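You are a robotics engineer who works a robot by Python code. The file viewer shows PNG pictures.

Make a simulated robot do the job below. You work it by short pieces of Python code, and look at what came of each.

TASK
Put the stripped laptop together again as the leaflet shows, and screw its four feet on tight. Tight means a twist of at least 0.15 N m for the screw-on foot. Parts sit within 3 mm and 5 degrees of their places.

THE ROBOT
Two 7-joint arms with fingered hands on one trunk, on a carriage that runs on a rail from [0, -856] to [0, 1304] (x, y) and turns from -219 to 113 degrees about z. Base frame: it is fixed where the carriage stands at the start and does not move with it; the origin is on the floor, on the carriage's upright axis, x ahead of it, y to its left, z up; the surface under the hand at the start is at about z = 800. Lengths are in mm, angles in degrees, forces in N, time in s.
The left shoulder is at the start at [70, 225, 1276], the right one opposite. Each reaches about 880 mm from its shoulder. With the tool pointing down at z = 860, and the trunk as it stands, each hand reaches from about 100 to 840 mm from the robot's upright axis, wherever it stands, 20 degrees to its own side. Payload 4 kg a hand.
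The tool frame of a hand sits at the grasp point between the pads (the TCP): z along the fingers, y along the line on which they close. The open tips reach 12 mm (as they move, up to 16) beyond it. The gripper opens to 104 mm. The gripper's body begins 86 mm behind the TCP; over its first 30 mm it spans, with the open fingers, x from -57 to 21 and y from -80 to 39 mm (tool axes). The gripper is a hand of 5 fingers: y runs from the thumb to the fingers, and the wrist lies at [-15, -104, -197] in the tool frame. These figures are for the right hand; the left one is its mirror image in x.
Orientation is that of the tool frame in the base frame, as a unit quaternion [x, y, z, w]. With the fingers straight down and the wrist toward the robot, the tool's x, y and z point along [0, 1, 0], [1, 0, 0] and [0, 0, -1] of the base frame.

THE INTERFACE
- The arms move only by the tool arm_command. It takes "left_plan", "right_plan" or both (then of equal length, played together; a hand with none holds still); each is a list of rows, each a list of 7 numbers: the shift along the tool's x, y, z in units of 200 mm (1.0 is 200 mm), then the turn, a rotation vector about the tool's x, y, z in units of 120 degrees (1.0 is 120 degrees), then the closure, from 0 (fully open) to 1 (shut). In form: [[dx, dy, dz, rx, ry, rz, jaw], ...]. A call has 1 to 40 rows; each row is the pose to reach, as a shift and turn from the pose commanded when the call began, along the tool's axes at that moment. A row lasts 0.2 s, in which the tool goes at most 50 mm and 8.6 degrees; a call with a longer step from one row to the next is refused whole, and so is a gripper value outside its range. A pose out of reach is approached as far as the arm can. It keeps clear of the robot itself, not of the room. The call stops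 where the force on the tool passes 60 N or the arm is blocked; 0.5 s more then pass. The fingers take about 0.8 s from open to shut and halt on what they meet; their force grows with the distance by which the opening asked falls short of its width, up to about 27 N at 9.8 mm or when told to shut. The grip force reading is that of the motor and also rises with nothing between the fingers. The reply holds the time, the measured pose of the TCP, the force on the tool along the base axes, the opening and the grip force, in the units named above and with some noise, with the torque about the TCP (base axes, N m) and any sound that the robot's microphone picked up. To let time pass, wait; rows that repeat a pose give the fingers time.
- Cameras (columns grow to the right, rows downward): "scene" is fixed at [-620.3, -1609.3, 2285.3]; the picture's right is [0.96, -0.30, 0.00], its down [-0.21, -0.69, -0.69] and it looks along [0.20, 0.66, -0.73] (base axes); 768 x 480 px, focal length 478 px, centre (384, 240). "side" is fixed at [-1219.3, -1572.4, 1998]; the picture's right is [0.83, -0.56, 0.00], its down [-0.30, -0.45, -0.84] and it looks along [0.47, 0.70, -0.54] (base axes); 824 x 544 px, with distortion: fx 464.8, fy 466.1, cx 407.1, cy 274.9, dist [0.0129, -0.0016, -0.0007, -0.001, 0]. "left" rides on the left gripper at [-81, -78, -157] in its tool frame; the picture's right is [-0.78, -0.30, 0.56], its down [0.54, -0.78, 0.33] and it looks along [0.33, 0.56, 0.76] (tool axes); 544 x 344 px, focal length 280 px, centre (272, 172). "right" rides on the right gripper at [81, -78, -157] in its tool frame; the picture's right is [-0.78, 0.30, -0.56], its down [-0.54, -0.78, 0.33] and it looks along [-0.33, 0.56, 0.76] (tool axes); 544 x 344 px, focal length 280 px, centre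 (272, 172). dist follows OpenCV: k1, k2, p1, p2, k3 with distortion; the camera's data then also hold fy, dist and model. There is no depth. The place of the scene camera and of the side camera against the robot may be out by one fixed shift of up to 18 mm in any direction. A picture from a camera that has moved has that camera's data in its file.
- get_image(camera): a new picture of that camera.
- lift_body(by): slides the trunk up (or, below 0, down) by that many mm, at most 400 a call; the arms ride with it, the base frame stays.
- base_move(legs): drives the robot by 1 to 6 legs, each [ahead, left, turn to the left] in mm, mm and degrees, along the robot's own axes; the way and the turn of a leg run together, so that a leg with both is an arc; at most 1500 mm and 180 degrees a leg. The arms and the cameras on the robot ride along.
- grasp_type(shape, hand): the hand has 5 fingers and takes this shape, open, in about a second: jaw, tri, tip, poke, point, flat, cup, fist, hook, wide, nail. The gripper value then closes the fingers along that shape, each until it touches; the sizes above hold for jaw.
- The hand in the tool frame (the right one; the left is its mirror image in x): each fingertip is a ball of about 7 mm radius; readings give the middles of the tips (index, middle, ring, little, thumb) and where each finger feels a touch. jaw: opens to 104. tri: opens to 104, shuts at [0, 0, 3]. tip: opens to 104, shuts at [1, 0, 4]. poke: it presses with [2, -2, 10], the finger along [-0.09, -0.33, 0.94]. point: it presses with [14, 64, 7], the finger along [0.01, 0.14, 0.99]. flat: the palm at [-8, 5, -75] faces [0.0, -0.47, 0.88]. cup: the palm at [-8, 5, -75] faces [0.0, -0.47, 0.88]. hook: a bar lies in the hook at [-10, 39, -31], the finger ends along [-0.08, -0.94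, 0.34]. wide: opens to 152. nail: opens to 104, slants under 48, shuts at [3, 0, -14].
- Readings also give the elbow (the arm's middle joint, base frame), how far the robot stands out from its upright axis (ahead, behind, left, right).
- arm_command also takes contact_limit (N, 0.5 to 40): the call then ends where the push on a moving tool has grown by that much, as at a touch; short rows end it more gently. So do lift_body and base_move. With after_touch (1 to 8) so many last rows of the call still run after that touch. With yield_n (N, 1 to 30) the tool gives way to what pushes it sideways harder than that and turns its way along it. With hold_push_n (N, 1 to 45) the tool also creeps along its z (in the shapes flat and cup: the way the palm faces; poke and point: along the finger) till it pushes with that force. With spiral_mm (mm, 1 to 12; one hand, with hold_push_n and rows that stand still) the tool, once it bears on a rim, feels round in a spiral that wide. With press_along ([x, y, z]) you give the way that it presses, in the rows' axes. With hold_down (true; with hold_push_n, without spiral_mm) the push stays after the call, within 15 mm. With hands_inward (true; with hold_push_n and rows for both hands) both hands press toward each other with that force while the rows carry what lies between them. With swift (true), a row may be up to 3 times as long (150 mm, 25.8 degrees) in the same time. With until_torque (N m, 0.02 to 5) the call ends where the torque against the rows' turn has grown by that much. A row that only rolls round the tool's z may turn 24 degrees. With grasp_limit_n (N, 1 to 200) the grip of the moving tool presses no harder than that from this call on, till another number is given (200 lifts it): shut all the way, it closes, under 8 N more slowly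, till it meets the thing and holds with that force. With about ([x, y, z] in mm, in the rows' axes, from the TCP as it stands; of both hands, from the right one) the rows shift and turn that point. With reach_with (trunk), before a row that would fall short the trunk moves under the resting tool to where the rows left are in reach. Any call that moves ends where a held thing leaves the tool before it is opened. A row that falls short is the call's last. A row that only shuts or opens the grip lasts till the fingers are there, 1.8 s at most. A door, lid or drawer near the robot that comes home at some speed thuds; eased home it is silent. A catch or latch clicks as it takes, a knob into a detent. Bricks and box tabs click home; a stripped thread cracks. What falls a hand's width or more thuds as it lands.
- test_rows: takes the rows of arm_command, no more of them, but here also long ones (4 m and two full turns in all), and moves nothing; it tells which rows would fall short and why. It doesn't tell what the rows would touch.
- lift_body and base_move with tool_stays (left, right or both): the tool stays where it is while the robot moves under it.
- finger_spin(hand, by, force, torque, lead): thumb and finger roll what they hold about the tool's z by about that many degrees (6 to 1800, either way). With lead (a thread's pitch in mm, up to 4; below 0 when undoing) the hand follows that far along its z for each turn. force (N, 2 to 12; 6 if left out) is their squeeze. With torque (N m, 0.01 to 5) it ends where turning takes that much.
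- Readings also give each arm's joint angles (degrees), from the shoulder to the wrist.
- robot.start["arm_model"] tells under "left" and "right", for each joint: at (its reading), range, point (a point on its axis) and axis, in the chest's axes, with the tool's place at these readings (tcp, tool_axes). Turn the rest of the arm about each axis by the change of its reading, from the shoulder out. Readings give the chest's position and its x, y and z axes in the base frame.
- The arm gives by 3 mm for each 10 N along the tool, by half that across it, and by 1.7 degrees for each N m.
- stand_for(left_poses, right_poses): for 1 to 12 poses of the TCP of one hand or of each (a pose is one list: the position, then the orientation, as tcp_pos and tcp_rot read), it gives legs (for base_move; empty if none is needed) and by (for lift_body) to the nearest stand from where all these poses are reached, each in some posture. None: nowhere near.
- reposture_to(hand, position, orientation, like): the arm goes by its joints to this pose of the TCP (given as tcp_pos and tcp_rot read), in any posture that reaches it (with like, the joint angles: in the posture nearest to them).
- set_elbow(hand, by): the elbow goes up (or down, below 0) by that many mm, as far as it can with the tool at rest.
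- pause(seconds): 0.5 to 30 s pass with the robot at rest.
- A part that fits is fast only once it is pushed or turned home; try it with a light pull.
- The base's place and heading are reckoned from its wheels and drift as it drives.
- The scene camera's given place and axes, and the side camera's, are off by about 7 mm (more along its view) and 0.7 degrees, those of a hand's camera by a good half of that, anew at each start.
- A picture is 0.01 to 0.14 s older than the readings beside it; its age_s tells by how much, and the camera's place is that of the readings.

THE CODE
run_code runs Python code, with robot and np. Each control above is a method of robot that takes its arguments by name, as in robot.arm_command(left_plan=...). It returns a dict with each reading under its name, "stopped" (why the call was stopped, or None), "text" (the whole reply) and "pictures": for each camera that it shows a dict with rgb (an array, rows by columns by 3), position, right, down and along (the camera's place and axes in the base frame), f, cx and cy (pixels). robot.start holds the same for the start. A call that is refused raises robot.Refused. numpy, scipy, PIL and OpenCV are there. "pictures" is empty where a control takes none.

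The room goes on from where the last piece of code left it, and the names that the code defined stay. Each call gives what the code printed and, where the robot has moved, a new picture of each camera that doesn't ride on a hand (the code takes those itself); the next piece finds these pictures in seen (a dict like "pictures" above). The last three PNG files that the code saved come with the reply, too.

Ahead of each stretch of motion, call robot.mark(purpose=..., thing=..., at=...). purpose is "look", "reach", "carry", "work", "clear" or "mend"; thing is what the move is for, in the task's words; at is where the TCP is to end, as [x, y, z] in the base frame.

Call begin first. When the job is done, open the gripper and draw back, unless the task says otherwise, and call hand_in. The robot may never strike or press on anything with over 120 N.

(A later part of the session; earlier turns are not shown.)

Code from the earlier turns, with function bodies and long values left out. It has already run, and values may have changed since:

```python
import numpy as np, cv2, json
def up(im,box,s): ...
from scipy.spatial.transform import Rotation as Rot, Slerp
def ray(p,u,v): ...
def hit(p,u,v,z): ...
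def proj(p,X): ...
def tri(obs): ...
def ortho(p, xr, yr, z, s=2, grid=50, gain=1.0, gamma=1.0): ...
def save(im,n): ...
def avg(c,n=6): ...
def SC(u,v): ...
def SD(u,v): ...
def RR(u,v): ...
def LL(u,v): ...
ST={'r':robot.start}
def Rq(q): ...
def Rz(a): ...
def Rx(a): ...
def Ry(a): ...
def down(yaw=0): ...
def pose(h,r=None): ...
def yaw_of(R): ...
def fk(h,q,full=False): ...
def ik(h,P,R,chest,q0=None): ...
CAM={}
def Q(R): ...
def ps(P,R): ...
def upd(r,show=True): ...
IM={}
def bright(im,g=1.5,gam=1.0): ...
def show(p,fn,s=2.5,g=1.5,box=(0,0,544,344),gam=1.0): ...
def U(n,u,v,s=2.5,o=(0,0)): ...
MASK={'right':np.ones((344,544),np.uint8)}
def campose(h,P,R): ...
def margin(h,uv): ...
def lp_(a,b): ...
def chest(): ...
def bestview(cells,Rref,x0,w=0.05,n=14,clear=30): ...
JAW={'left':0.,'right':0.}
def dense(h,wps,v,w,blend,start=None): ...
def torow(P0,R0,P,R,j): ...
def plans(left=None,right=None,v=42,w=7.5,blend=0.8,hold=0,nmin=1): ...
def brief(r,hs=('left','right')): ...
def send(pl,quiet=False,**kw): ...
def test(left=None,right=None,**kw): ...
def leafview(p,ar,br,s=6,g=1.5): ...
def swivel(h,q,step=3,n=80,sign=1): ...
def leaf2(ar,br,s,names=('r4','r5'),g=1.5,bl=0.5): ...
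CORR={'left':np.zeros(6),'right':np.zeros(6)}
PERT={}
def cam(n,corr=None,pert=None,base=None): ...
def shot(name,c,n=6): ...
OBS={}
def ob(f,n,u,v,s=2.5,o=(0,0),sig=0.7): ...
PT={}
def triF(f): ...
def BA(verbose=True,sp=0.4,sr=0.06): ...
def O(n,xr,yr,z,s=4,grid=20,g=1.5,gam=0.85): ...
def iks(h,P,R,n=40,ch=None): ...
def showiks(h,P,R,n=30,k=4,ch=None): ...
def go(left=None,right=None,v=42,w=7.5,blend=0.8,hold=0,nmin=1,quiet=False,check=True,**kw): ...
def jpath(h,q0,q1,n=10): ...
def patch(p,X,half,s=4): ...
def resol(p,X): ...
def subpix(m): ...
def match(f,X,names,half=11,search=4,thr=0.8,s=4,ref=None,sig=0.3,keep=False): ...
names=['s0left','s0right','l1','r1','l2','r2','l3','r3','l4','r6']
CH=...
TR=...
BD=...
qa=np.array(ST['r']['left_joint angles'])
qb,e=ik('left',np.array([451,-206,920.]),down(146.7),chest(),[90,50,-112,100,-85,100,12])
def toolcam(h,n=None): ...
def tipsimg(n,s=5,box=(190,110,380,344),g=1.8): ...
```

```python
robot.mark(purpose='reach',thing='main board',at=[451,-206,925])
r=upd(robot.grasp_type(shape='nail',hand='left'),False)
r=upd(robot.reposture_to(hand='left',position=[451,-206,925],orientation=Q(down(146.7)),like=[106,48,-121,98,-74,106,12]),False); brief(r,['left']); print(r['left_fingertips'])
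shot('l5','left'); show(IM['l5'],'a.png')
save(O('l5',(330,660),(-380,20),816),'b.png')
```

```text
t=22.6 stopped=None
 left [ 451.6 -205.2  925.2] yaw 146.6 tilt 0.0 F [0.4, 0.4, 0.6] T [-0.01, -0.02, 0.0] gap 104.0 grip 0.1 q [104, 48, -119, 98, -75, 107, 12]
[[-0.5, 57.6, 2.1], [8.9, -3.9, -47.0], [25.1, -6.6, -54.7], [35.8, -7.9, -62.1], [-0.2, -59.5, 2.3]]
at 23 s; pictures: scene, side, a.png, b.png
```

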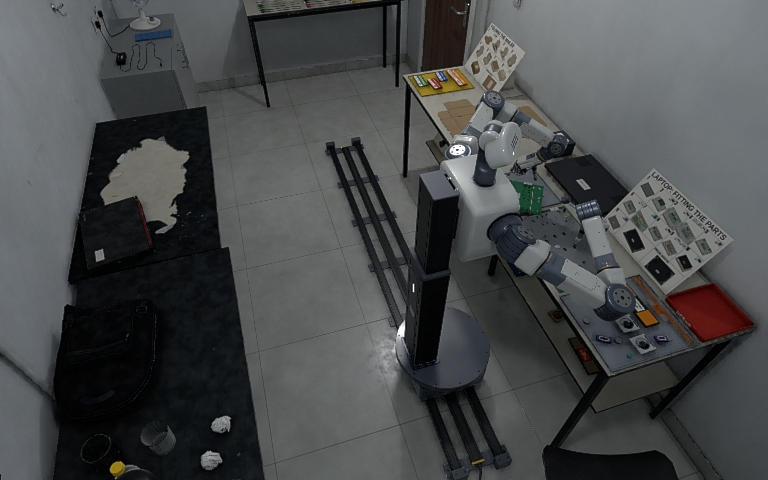

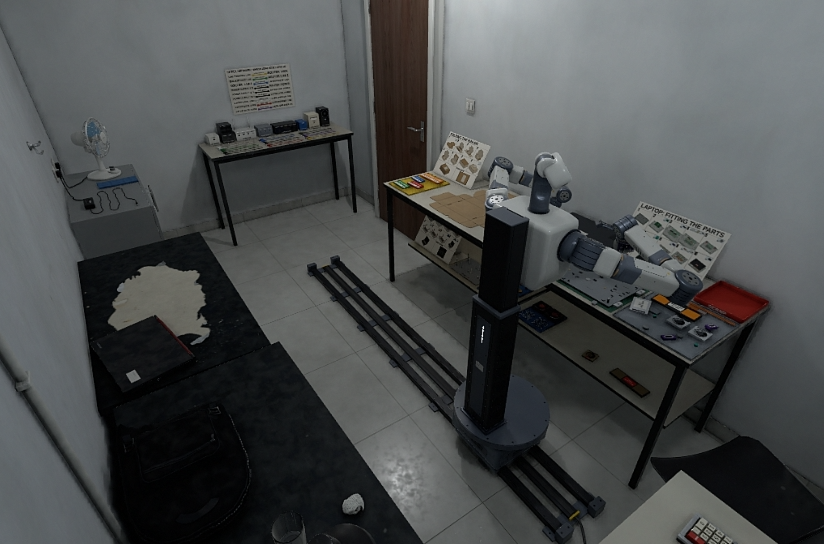

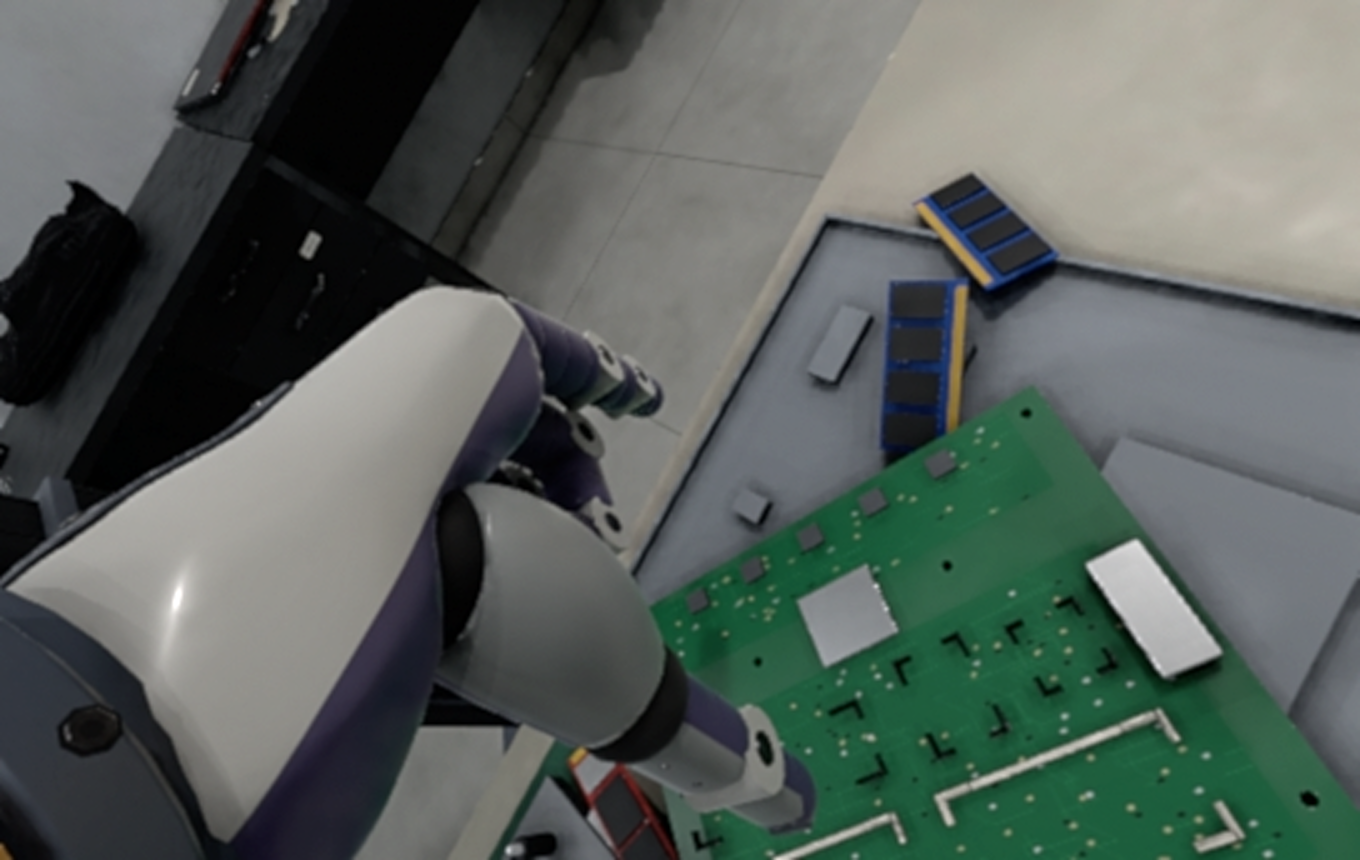

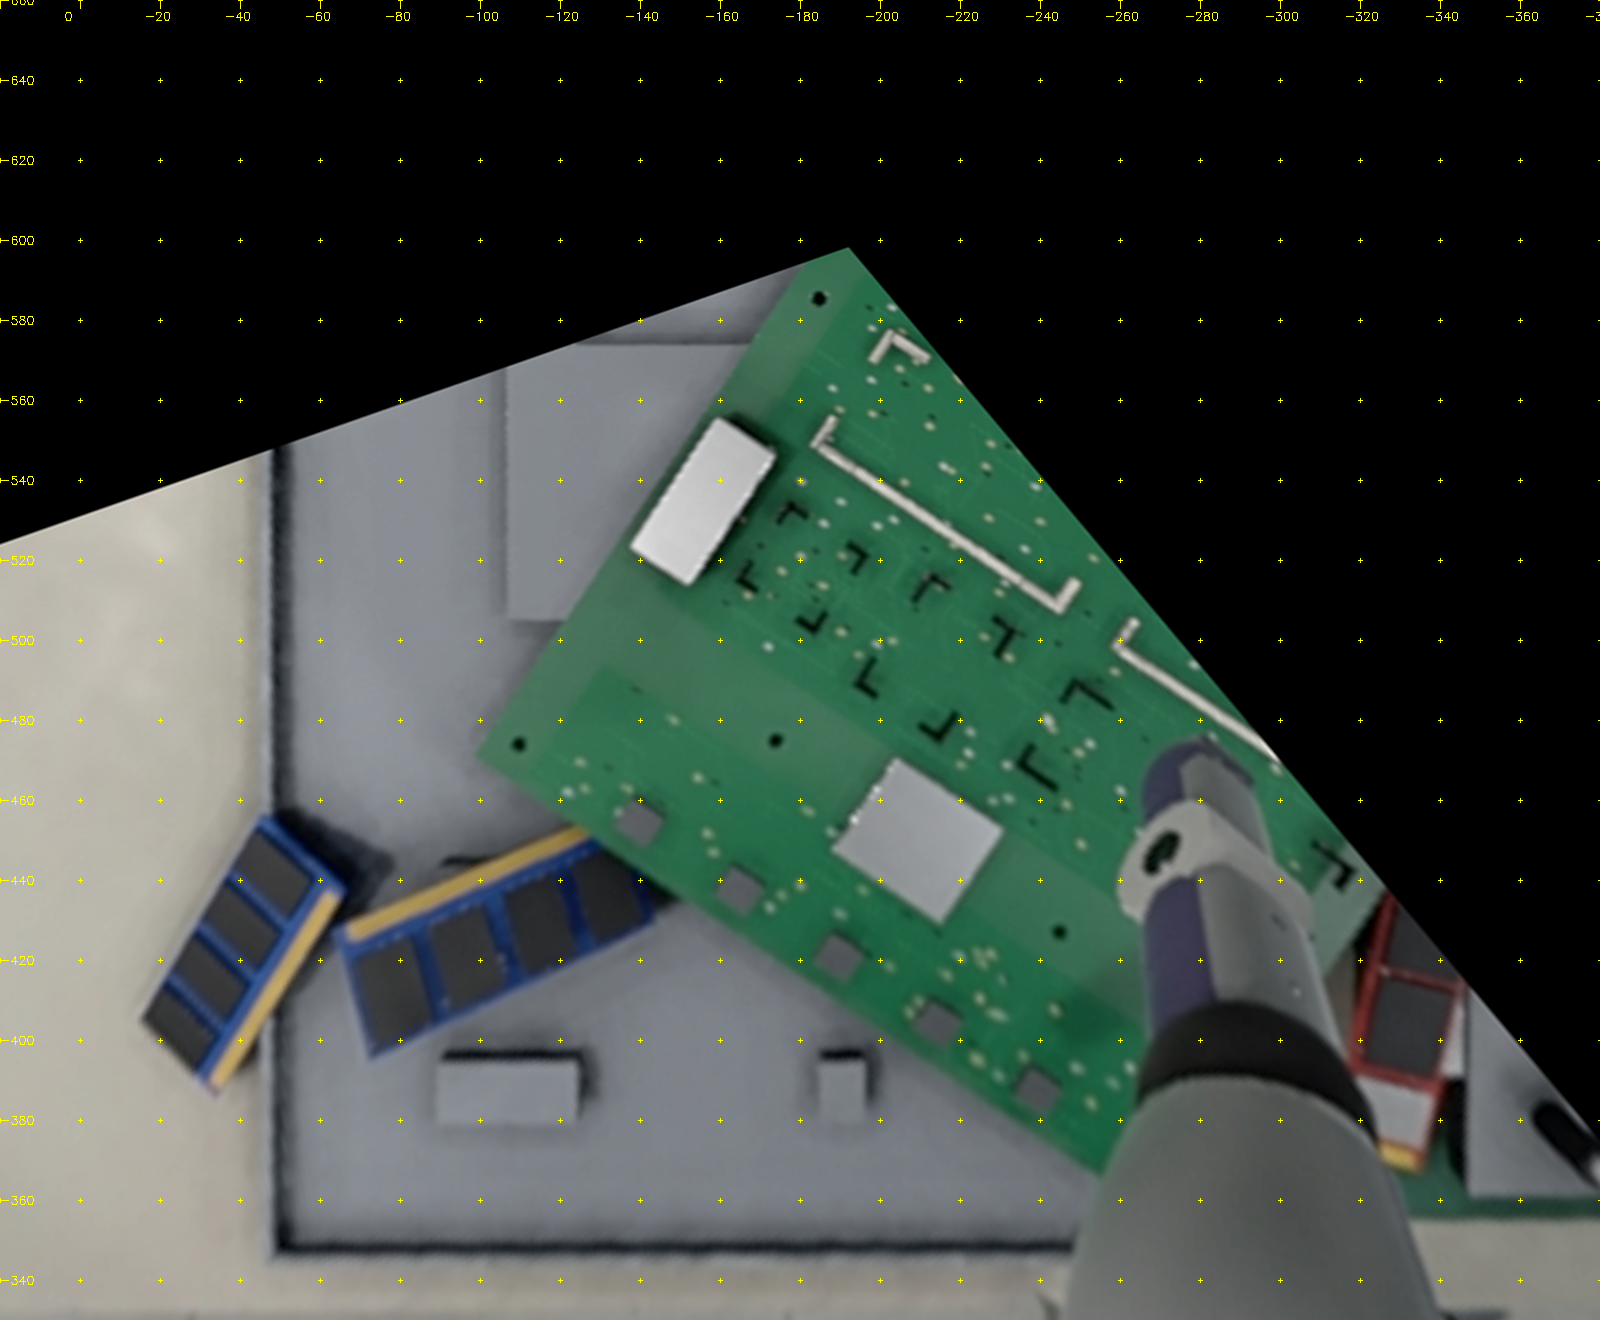

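```python
names.append('l5')
for f in ['bh1','bh2','bs1','bs2','bc1','bc2','bc3','bb1','bb2','bb3','bb4','cpu1','cpu2','cpu3','cpu4']:
    print(f,match(f,PT[f],names,half=7,search=7))
for f,X in {'bc4':(404,-211,817),'sp1':(466,-150,815.5),'sp2':(421,-221,816),'sp3':(543,-211,816)}.items(): match(f,X,names,half=8,search=7)
OBS.pop('D',None); match('D',(478.3,-564.7,816.3),names,half=10)
BA()
```

```text
bh1 ['s0left', 's0right', 'l4']
bh2 ['l5', 'l4']
bs1 ['l5', 's0left', 's0right', 'l3', 'l4']
bs2 ['l5', 's0right']
bc1 ['l5', 's0left', 'l4']
bc2 ['l4', 's0right', 'l5']
bc3 ['l4', 's0right', 'l5']
bb1 ['l5', 's0left', 's0right', 'l4']
bb2 ['l5', 's0right', 'l4']
bb3 ['l5', 's0left', 's0right', 'l4']
bb4 ['s0left', 's0right', 'l4']
cpu1 ['l5', 's0left', 's0right', 'l3', 'l4']
cpu2 ['l4', 's0right', 'l5']
cpu3 ['l4', 's0right', 'l5']
cpu4 ['l5', 's0left', 's0right', 'l4']
cost 30.3 n 183 
L [-4.56  0.84 -0.42 -0.06  0.23  0.03] +- [1.37 1.04 1.72 0.12 0.15 0.1 ] 
R [ 3.45  6.    3.27 -0.26  0.11 -0.62] +- [1.51 1.2  1.72 0.13 0.14 0.08] 
base {0: array([0.06, 0.11, 0.1 ])}
A [ 523.6  -486.93  816.58] [0.68 0.52 2.4 ] {'l3': [0.0, 0.1], 's0right': [-0.0, -0.0], 'r6': [0.1, -0.0]}
B [ 478.87 -486.71  816.39] [0.58 0.51 2.37] {'l3': [-0.0, 0.1], 's0right': [0.0, 0.0], 'r6': [0.0, -0.0]}
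C [ 523.3  -566.58  816.72] [0.6  0.53 2.28] {'l3': [-0.0, 0.2], 's0right': [0.1, 0.1], 'l1': [-0.2, 0.1], 'l2': [-0.0, -0.1], 'r6': [0.2, 0.1]}
matFL [ 634.71 -326.36  802.92] [0.71 0.57 2.44] {'s0left': [0.0, -0.1], 's0right': [-0.1, 0.1], 'l3': [-0.1, -0.0]}
clFL [ 571.82 -334.93  812.36] [0.74 0.66 2.45] {'l3': [0.1, -0.3], 's0right': [-0.1, -0.4], 'l2': [0.3, 0.4]}
matFR [ 633.35 -754.61  803.44] [0.98 0.65 2.42] {'l2': [0.1, -0.1], 'l1': [-0.1, -0.3], 'r1': [0.0, 0.1], 'r3': [-0.3, 0.0]}
clFR [ 569.15 -742.    814.39] [0.8  0.6  2.33] {'l2': [-0.0, 0.0], 'l1': [0.1, 0.1], 'r1': [-0.1, 0.0], 'r3': [0.1, -0.1]}
bh1 [ 586.89 -183.1   815.77] [0.64 0.46 2.44] {'s0left': [0.0, -0.2], 's0right': [-0.2, -0.0], 'l4': [0.1, 0.0]}
bh2 [ 473.44 -103.37  814.17] [0.44 0.46 2.38] {'l5': [-0.0, 0.0], 'l4': [-0.1, 0.0]}
bs1 [ 474.98 -168.07  814.59] [0.38 0.38 2.32] {'l5': [0.0, -0.1], 's0left': [-0.1, 0.0], 's0right': [-0.1, 0.0], 'l3': [0.1, 0.0], 'l4': [0.0, -0.2]}
bs2 [ 425.87 -239.62  815.07] [0.45 0.45 2.33] {'l5': [0.0, -0.0], 's0right': [0.0, 0.0]}
bh3 [ 484.91 -346.31  817.14] [0.63 0.61 2.51] {'l3': [0.0, 0.0], 's0right': [-0.0, -0.0]}
tFANL [ 543.93 -390.82  815.24] [0.7  0.6  2.39] {'l3': [0.0, -0.0], 's0right': [-0.0, 0.0], 'r6': [0.0, -0.0]}
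tFANR [ 543.48 -684.89  815.48] [0.73 0.58 2.31] {'l2': [0.0, -0.0], 'l1': [-0.0, -0.0], 'r1': [0.0, -0.1], 'r6': [-0.1, 0.1]}
tSPL [ 476.49 -387.45  815.28] [0.63 0.57 2.55] {'l3': [-0.0, -0.0], 's0right': [0.0, 0.0]}
tSPR [ 475.84 -688.31  815.73] [0.67 0.56 2.35] {'l2': [-0.2, -0.0], 'l1': [0.2, 0.1], 'r1': [0.1, -0.0]}
tDRV [ 403.84 -429.96  816.01] [0.5  0.52 2.47] {'l3': [0.0, 0.0], 's0right': [-0.0, -0.1]}
k1 [ 437.74 -477.6   817.01] [0.52 0.5  2.34] {'l3': [-0.1, -0.1], 's0right': [0.1, 0.2], 'r6': [-0.1, 0.0]}
k2 [ 431.36 -501.26  817.97] [0.53 0.5  2.35] {'l3': [-0.1, 0.1], 's0right': [0.1, 0.2], 'r6': [0.1, 0.0]}
k4 [ 514.35 -421.16  816.45] [0.63 0.55 2.37] {'l3': [-0.0, 0.0], 's0right': [0.0, -0.1], 'r6': [-0.0, 0.0]}
k5 [ 575.11 -421.34  816.55] [0.81 0.59 2.42] {'l3': [-0.1, -0.0], 's0right': [0.0, 0.1], 'r6': [0.0, -0.0]}
k6 [ 575.26 -654.25  817.83] [0.79 0.6  2.47] {'l2': [0.0, -0.0], 'l1': [-0.1, 0.0], 'r6': [0.0, 0.0]}
k7 [ 513.71 -653.92  816.98] [0.67 0.56 2.3 ] {'l2': [0.0, -0.0], 'l1': [0.1, 0.2], 'r1': [0.3, -0.1], 'r6': [-0.1, -0.2]}
k8 [ 575.28 -715.71  817.05] [0.77 0.59 2.29] {'l2': [0.0, 0.0], 'l1': [-0.1, -0.1], 'r1': [0.1, 0.1], 'r3': [-0.1, -0.0], 'r6': [0.0, 0.1]}
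k9 [ 513.57 -715.62  816.81] [0.72 0.57 2.37] {'l2': [0.0, 0.0], 'l1': [-0.0, 0.1], 'r1': [0.1, -0.0]}
k10 [ 574.35 -361.45  817.31] [0.69 0.62 2.42] {'l3': [0.1, 0.0], 's0right': [-0.0, -0.0], 'l2': [-0.1, -0.0]}
k11 [ 514.53 -360.85  816.54] [0.62 0.61 2.36] {'l3': [0.0, -0.1], 's0right': [0.0, -0.2], 'r6': [-0.1, 0.1]}
coin [ 457.58 -544.15  819.51] [0.58 0.53 2.37] {'l3': [-0.1, 0.0], 's0right': [0.1, 0.1], 'r6': [0.0, 0.0]}
clNR [ 406.98 -744.25  818.63] [2.07 1.85 4.8 ] {'r2': [0.1, -0.0], 'r1': [-0.1, 0.0]}
b1 [ 604.07 -805.38  821.21] [0.91 0.64 2.33] {'l2': [0.1, -0.1], 'l1': [0.0, -0.2], 'r1': [-0.2, -0.1], 'r2': [-0.3, 0.1], 'r3': [0.1, -0.0]}
b3 [ 555.03 -861.01  823.05] [0.96 0.68 2.36] {'r3': [-0.0, 0.1], 'r1': [0.0, -0.1], 'r2': [0.1, -0.0], 'r6': [-0.1, -0.0]}
b4 [ 554.1  -803.95  821.09] [0.83 0.63 2.37] {'l2': [-0.0, -0.0], 'l1': [0.0, -0.1], 'r3': [-0.1, 0.0]}
b2 [ 603.76 -860.69  822.65] [1.48 0.72 2.76] {'r3': [-0.0, -0.0], 'r1': [0.0, 0.0], 'r2': [0.0, 0.0]}
b5 [ 554.67 -985.12  822.49] [1.29 0.91 2.68] {'r3': [0.1, 0.1], 'r1': [0.1, -0.1], 'r2': [-0.2, 0.0]}
b6 [ 603.48 -984.48  823.4 ] [1.58 0.95 2.83] {'r3': [0.0, 0.0], 'r1': [0.0, 0.0], 'r2': [-0.0, -0.0]}
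b7 [ 603.46 -928.22  823.51] [1.17 0.79 2.47] {'r3': [0.1, -0.0], 'r1': [-0.1, 0.0], 'r2': [-0.0, 0.0], 'r6': [0.0, 0.0]}
hdd1 [ 493.7  -798.48  821.56] [0.85 0.67 2.42] {'r3': [-0.0, -0.0], 'r1': [-0.0, -0.0], 'r2': [0.1, 0.1]}
hdd2 [ 466.7  -811.35  820.26] [0.81 0.66 2.39] {'r3': [-0.0, -0.0], 'r1': [-0.1, -0.0], 'r2': [0.1, 0.0]}
hp1 [ 647.87 -889.18  815.31] [3.12 0.79 4.47] {'r3': [-0.1, -0.0], 'r1': [0.1, 0.0]}
hp2 [ 647.29 -975.06  816.21] [2.81 1.24 4.08] {'r3': [0.1, 0.0], 'r1': [-0.1, -0.0]}
bc1 [ 454.91 -134.29  815.55] [0.41 0.41 2.37] {'l5': [-0.1, 0.1], 's0left': [-0.4, 0.1], 'l4': [0.1, -0.0]}
bc3 [ 420.93 -187.85  817.18] [0.39 0.39 2.32] {'l4': [-0.1, -0.0], 's0right': [0.1, 0.1], 'l5': [-0.0, -0.1]}
cpu1 [ 471.12 -198.76  817.65] [0.37 0.38 2.3 ] {'l5': [-0.1, 0.1], 's0left': [-0.1, 0.0], 's0right': [0.1, -0.2], 'l3': [0.1, 0.1], 'l4': [-0.0, 0.1]}
cpu2 [ 431.43 -213.46  817.19] [0.39 0.4  2.32] {'l4': [-0.0, -0.0], 's0right': [0.1, 0.1], 'l5': [-0.0, -0.1]}
cpu3 [ 454.36 -228.45  817.61] [0.39 0.41 2.31] {'l4': [-0.1, 0.1], 's0right': [0.2, 0.0], 'l5': [-0.1, 0.0]}
cpu4 [ 449.94 -182.59  816.35] [0.38 0.38 2.33] {'l5': [0.1, -0.1], 's0left': [0.0, -0.0], 's0right': [-0.2, 0.1], 'l4': [0.1, -0.3]}
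bb1 [ 510.15 -238.61  818.67] [0.39 0.42 2.32] {'l5': [-0.0, -0.0], 's0left': [-0.0, -0.1], 's0right': [0.0, -0.0], 'l4': [0.0, 0.0]}
bb2 [ 500.29 -254.7   818.64] [0.4  0.44 2.31] {'l5': [0.0, 0.1], 's0right': [-0.1, -0.1], 'l4': [0.1, 0.1]}
bb3 [ 549.21 -178.56  818.4 ] [0.42 0.4  2.37] {'l5': [-0.0, -0.0], 's0left': [-0.0, -0.2], 's0right': [-0.0, -0.1], 'l4': [0.1, 0.1]}
bb4 [ 576.26 -199.82  818.64] [0.59 0.45 2.42] {'s0left': [-0.1, 0.1], 's0right': [0.0, -0.0], 'l4': [0.1, -0.0]}
bc2 [ 441.13 -162.65  816.13] [0.4  0.39 2.33] {'l4': [-0.2, 0.0], 's0right': [0.2, 0.1], 'l5': [-0.1, -0.1]}
sp1 [ 466.47 -147.8   815.21] [0.42 0.42 2.37] {'l5': [0.3, -0.1], 's0left': [0.4, 0.2], 's0right': [0.2, -0.1]}
sp2 [ 421.78 -223.05  814.8 ] [0.41 0.43 2.37] {'l4': [-0.0, 0.0], 'l5': [-0.0, 0.0]}
sp3 [ 543.55 -209.29  816.  ] [0.41 0.43 2.41] {'l5': [0.1, 0.2], 's0left': [0.2, 0.2], 's0right': [-0.4, -0.1]}
D [ 478.86 -566.52  816.44] [0.78 0.59 2.57] {'r6': [0.0, -0.1], 's0right': [-0.0, 0.1]}
at 23 s; pictures: none, as the robot has not moved
```

```python
def blob(n,X,half=16,s=6,dark=False,thr=None,ch=None):
    a,ok=patch(cam(n),np.array(X,float),half,s); g=a.mean(2) if ch is None else ch(a)
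    if dark: g=-g
    c=g.shape[0]//2; bg=np.median(np.r_[g[0],g[-1],g[:,0],g[:,-1]]); fg=np.median(g[c-s:c+s+1,c-s:c+s+1])
    m=(g>(bg+fg)/2 if thr is None else g>thr).astype(np.uint8); k,lab=cv2.connectedComponents(m); m=lab==lab[c,c]
    r,cc=np.nonzero(m); return np.array([X[0]-(r.mean()-c)/s,X[1]-(cc.mean()-c)/s,X[2]]),2*np.sqrt(m.sum()/np.pi)/s
for n in ['r6','l3','s0right']: print(n,blob(n,(457.6,-544.2,819)))
robot.mark(purpose='reach',thing='coin cell',at=[457.6,-545,845])
r=go(None,[([459,-560,880],down(20),0.6),([457.6,-545,845],down(20),0.70)],hold=1)
print(r['right_fingertips'])
shot('r7','right'); show(IM['r7'],'a.png'); save(tipsimg('r7',6,(170,130,390,344)),'b.png')
```

```text
r6 (array([ 458.37, -546.75,  819.  ]), np.float64(19.708986895312993))
l3 (array([ 458.3 , -546.88,  819.  ]), np.float64(19.773483343333556))
s0right (array([ 458.47, -546.72,  819.  ]), np.float64(19.519655062577243))
t=24.5 stopped=None
 right [ 458.7 -544.2  843.3] yaw 20.0 tilt 0.2 F [-0.6, 0.6, 0.0] T [-0.01, -0.03, 0.03] gap 31.8 grip 0.0 q [54, 28, -78, 120, 26, -84, 65]
  | right joints allow a turn about the tool's z of: [100.0, -230.0]
[[1.8, 21.0, -13.4], [-8.6, -4.6, -47.4], [-25.0, -8.2, -54.5], [-36.3, -8.0, -62.7], [1.2, -24.2, -15.2]]
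at 24 s; pictures: scene, side, a.png, b.png
```

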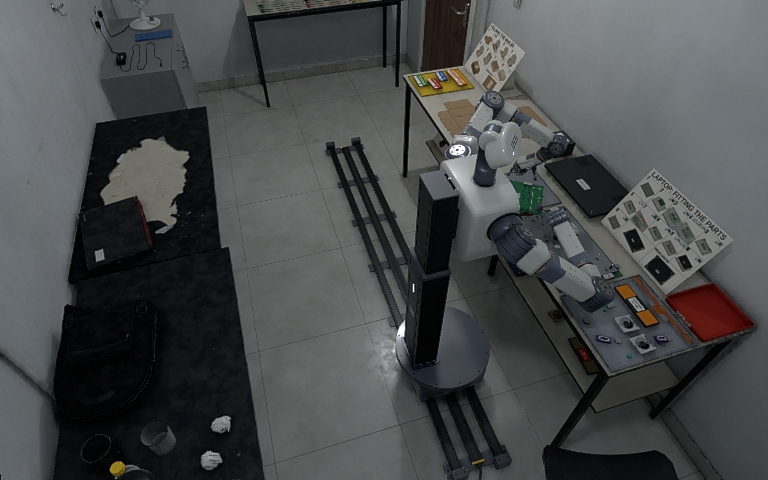

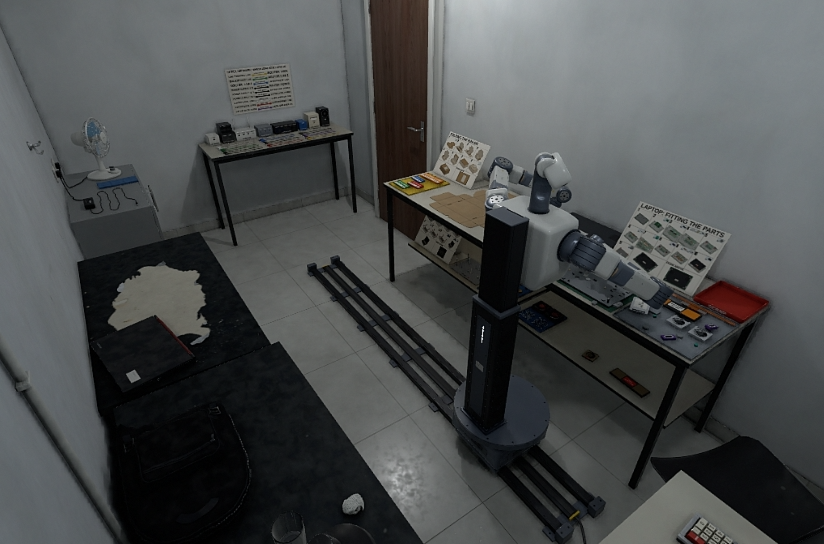

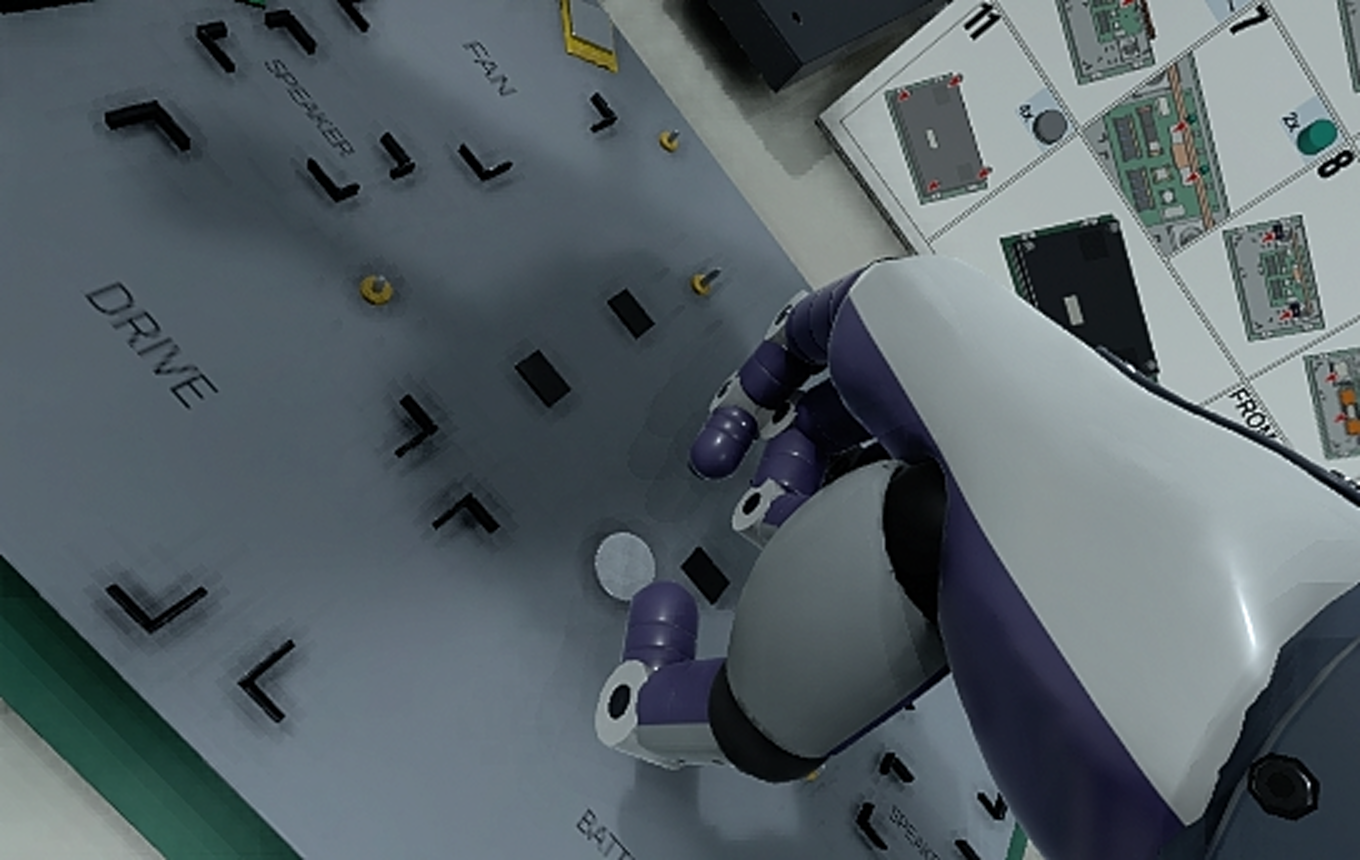

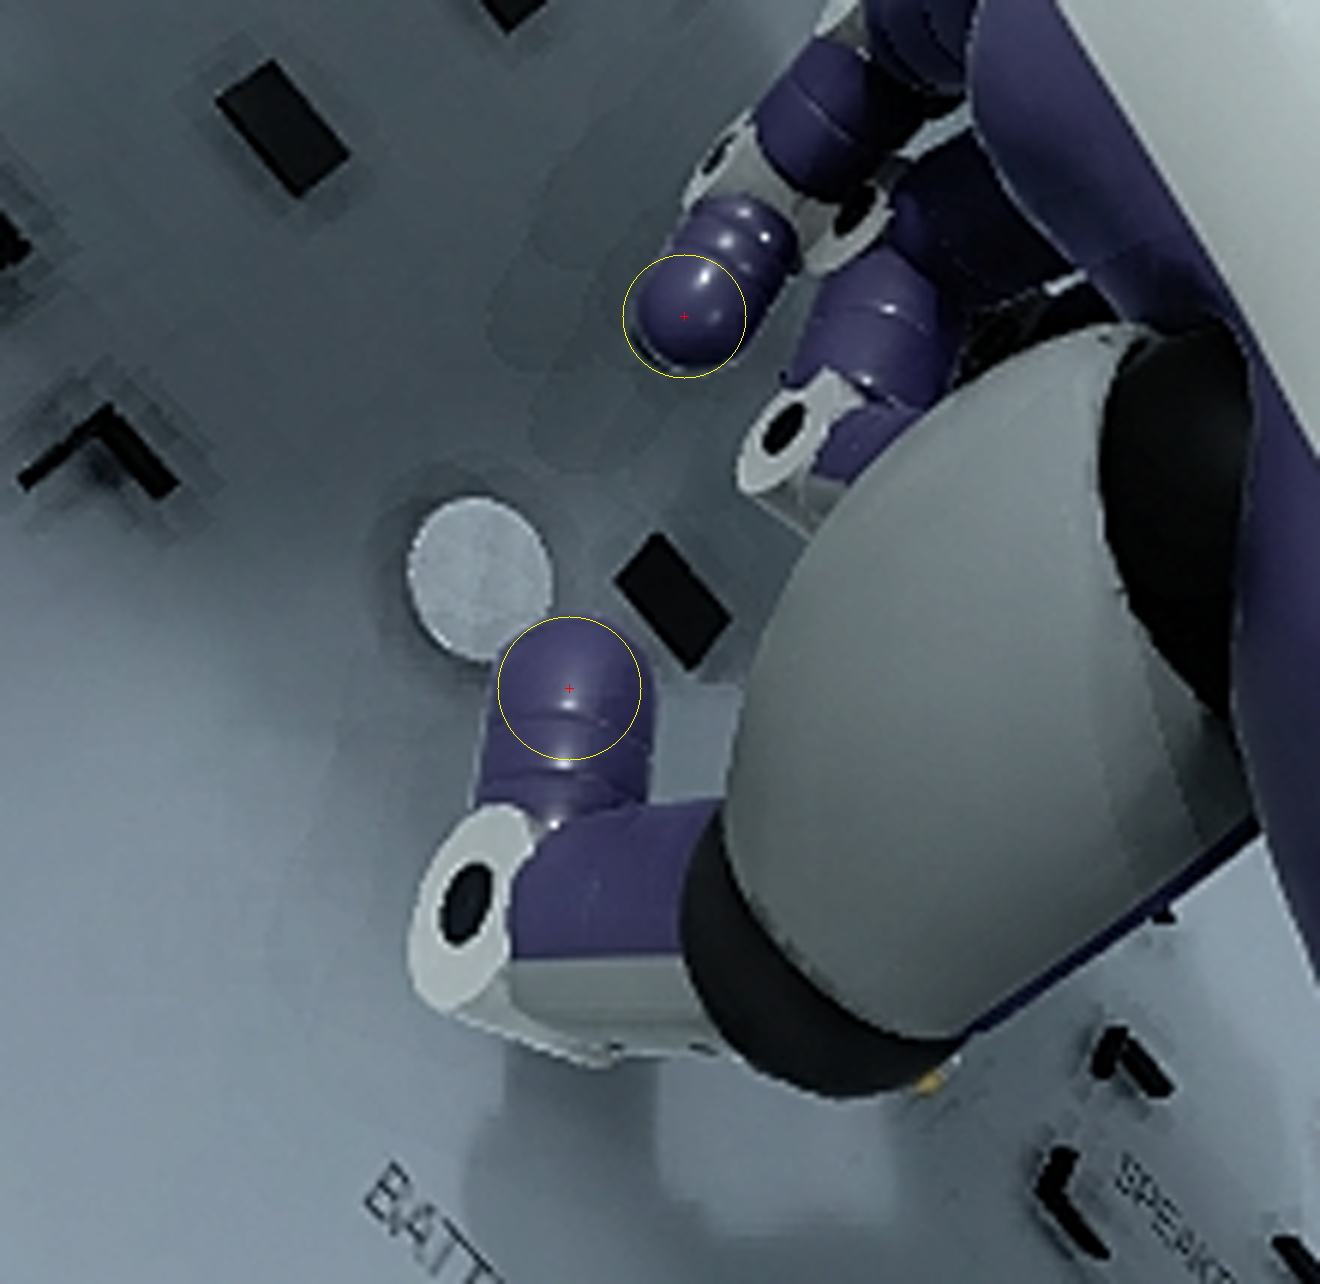

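```python
def tips(h,r=None):
    r=r or ST['r']; f=np.array(r[h+'_fingertips']); return f[0],f[4]
def mid(h,r=None):
    a,b=tips(h,r); return (a+b)/2
def midw(h,r=None):
    P,R=pose(h,r); return P+R@mid(h,r)
def still(h,n=1,jaw=None): return {h+'_plan':[[0,0,0,0,0,0,JAW[h] if jaw is None else jaw]]*n}
coin=np.array([458.4,-546.8]); R=down(20); m=mid('right')
P=np.r_[coin,0]-R@np.r_[m[:2],0]; P[2]=813.5
robot.mark(purpose='reach',thing='coin cell',at=[P[0],P[1],809])
go(None,[(P,R)],v=15)
print(midw('right'))
r=send(still('right',4),hold_push_n=3); print(r['right_fingertips'],midw('right'))
shot('r8','right'); save(tipsimg('r8',6,(170,130,390,344)),'b.png')
```

```text
t=25.8 stopped=None
 right [ 459.9 -547.1  814.5] yaw 20.0 tilt 0.3 F [-0.7, 0.7, -0.2] T [0.02, 0.02, -0.04] gap 31.1 grip 0.0 q [52, 29, -81, 118, 23, -80, 66]
  | right joints allow a turn about the tool's z of: [50.0, -230.0]
[ 459.97 -545.36  828.75]
t=26.8 stopped=None
 right [ 459.6 -547.2  808.7] yaw 20.0 tilt 0.3 F [-0.1, 0.1, -1.0] T [0.0, -0.01, 0.01] gap 31.1 grip 0.0 q [52, 29, -81, 117, 23, -79, 66]
  | left_mean force: [-0.02, 0.2, -0.15]
  | right_mean force: [0.26, 0.18, 0.42]
  | right joints allow a turn about the tool's z of: [50.0, -230.0]
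[[1.8, 23.4, -13.9], [-8.6, -4.6, -47.4], [-23.6, -6.6, -55.4], [-36.3, -8.0, -62.7], [1.4, -22.2, -14.6]] [ 459.7  -545.48  822.95]
at 27 s; pictures: scene, side, b.png
```

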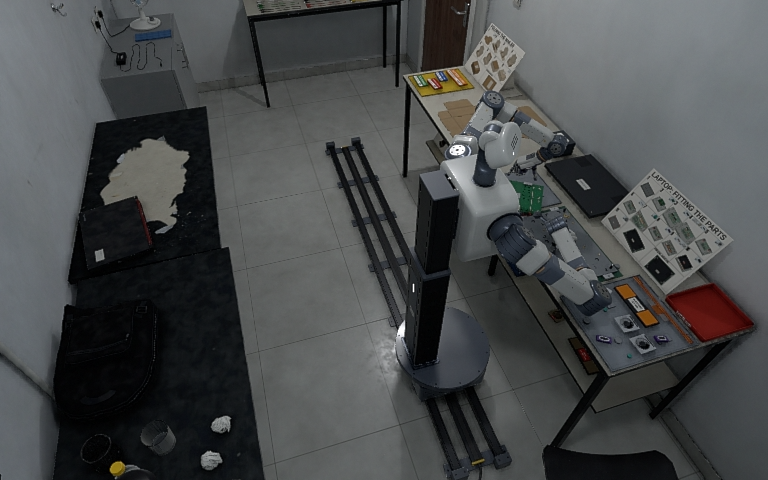

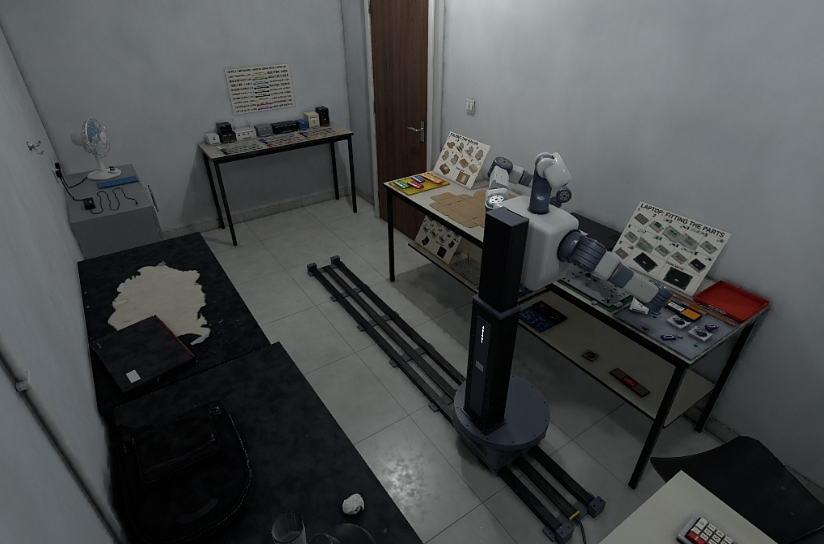

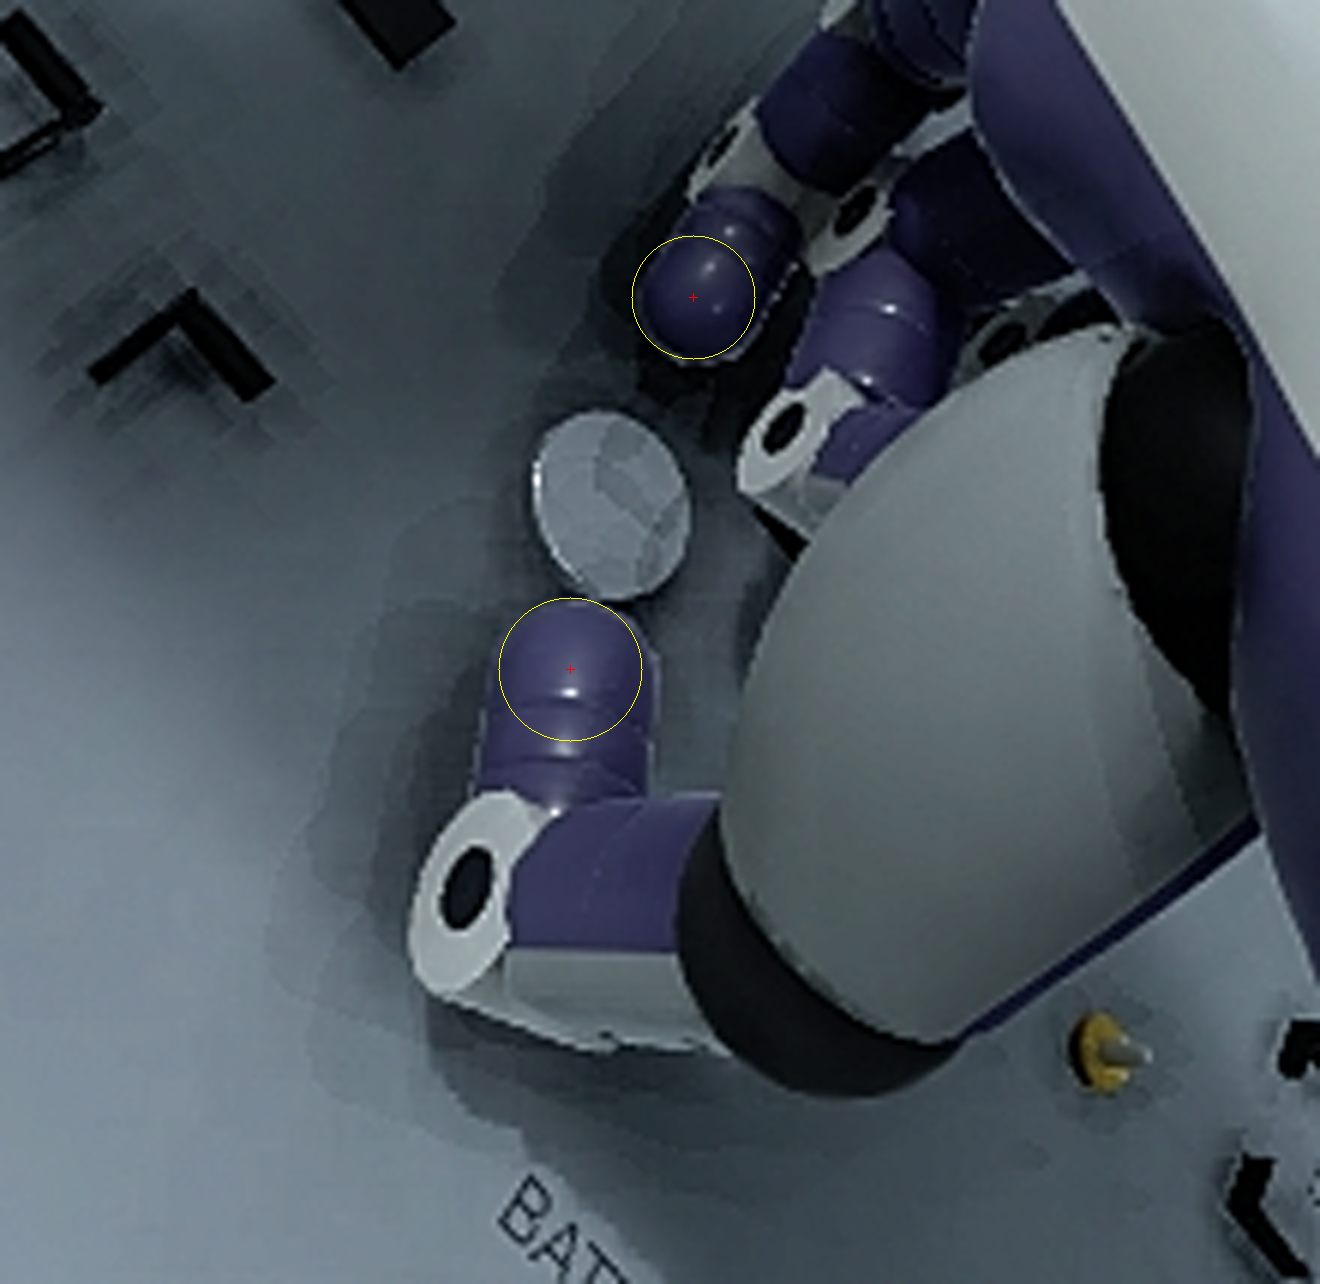

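```python
r=send(still('right',5),hold_push_n=3); print(r['right_fingertips'],midw('right'))
shot('r8','right'); save(tipsimg('r8',6,(170,130,390,344)),'b.png')
```

```text
t=28.1 stopped=None
 right [ 460.7 -547.1  806.7] yaw 19.8 tilt 0.2 F [0.0, -0.2, 3.8] T [0.05, -0.02, -0.05] gap 31.6 grip 0.0 q [51, 29, -81, 117, 22, -78, 66]
  | left_mean force: [0.09, -0.04, -0.03]
  | right_mean force: [0.32, -0.22, 1.2]
  | right_touch: [[6.3, 18.9, -7.2], -, -, -, [1.5, -22.7, -7.0]]
  | right joints allow a turn about the tool's z of: [50.0, -230.0]
[[1.8, 23.4, -13.9], [-8.6, -4.6, -47.4], [-23.6, -6.6, -55.4], [-36.3, -8.0, -62.7], [1.4, -22.2, -14.6]] [ 460.68 -545.4   820.95]
at 28 s; pictures: scene, side, b.png
```

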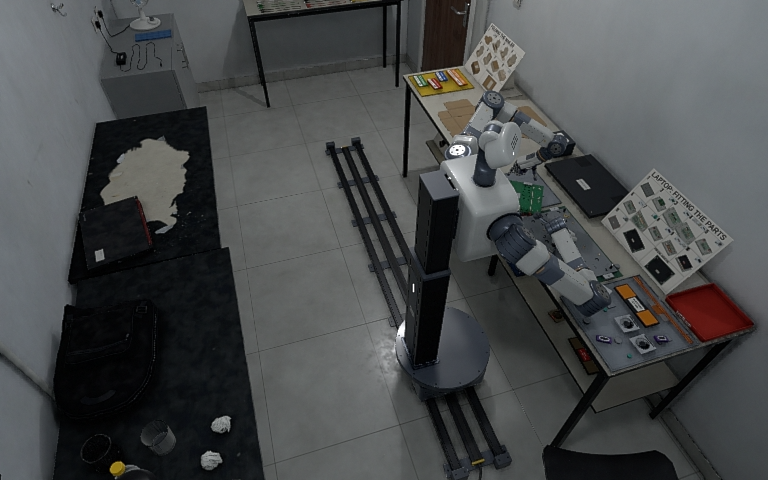

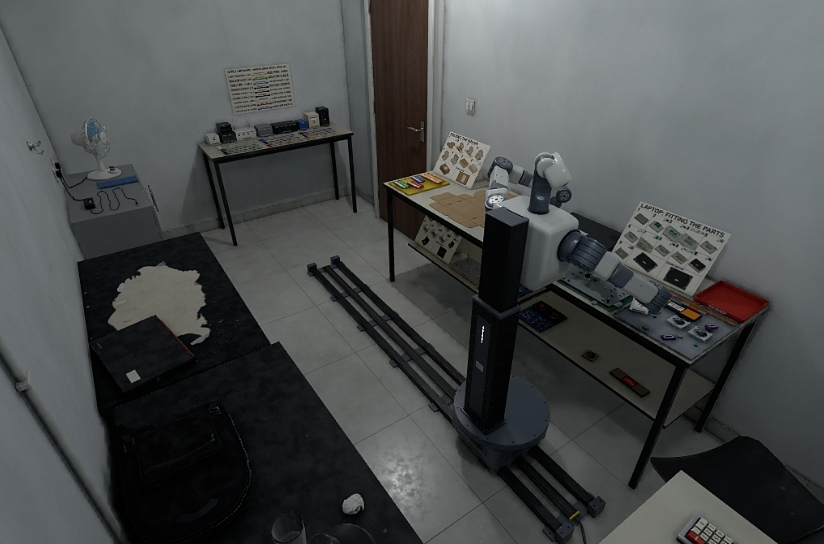

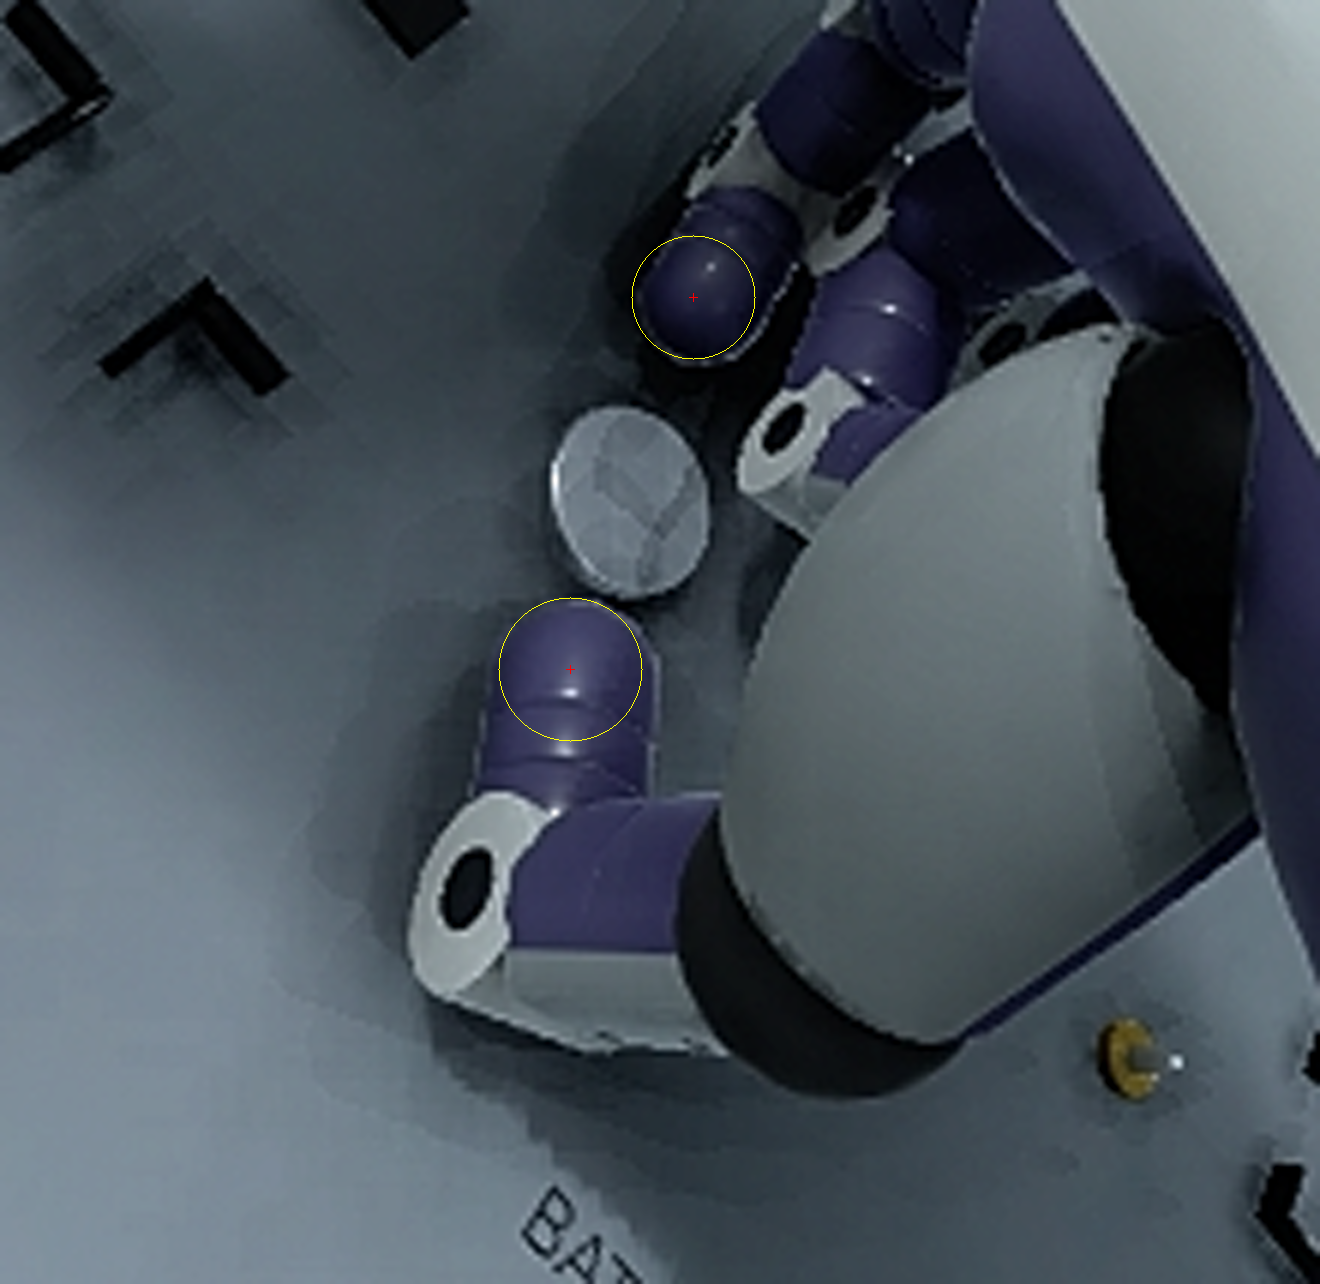

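```python
robot.mark(purpose='reach',thing='coin cell',at=[460,-547,807])
r=send(still('right',1,1.0),hold_push_n=3,grasp_limit_n=5); print(r['right_fingertips'])
shot('r9','right',3)
robot.mark(purpose='carry',thing='coin cell',at=[460,-547,831])
r=send({'right_plan':[[0,0,-8*k/200,0,0,0,1] for k in (1,2,3)]}); print(r['right_fingertips'])
shot('r10','right'); save(np.hstack([tipsimg('r9',5,(210,150,360,320)),tipsimg('r10',5,(210,150,360,320))]),'b.png')
```

```text
t=28.8 stopped=None
 right [ 460.6 -547.1  806.4] yaw 19.8 tilt 0.0 F [-0.2, -0.4, 2.2] T [0.02, 0.03, 0.04] gap 21.7 grip 0.1 q [51, 29, -81, 117, 22, -78, 66]
  | right_touch: [[7.2, 12.1, -7.8], -, -, -, [1.1, -18.7, -7.0]]
  | right joints allow a turn about the tool's z of: [50.0, -230.0]
[[2.8, 15.7, -13.8], [-8.6, -4.6, -47.4], [-23.6, -6.6, -55.4], [-36.3, -8.0, -62.7], [1.5, -17.7, -15.4]]
t=29.8 stopped=None
 right [ 460.1 -547.2  828.8] yaw 19.8 tilt 0.0 F [0.9, 0.1, -0.1] T [-0.01, -0.01, 0.01] gap 14.8 grip 3.1 q [53, 29, -79, 119, 25, -81, 65]
  | right_touch: [[0.6, 8.7, -7.7], -, -, -, [-0.4, -10.5, -7.0]]
  | right joints allow a turn about the tool's z of: [100.0, -230.0]
[[3.1, 13.8, -14.2], [-8.7, -4.3, -53.1], [-24.9, -7.9, -59.9], [-36.2, -6.8, -66.4], [3.1, -16.5, -15.3]]
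at 30 s; pictures: scene, side, b.png
```

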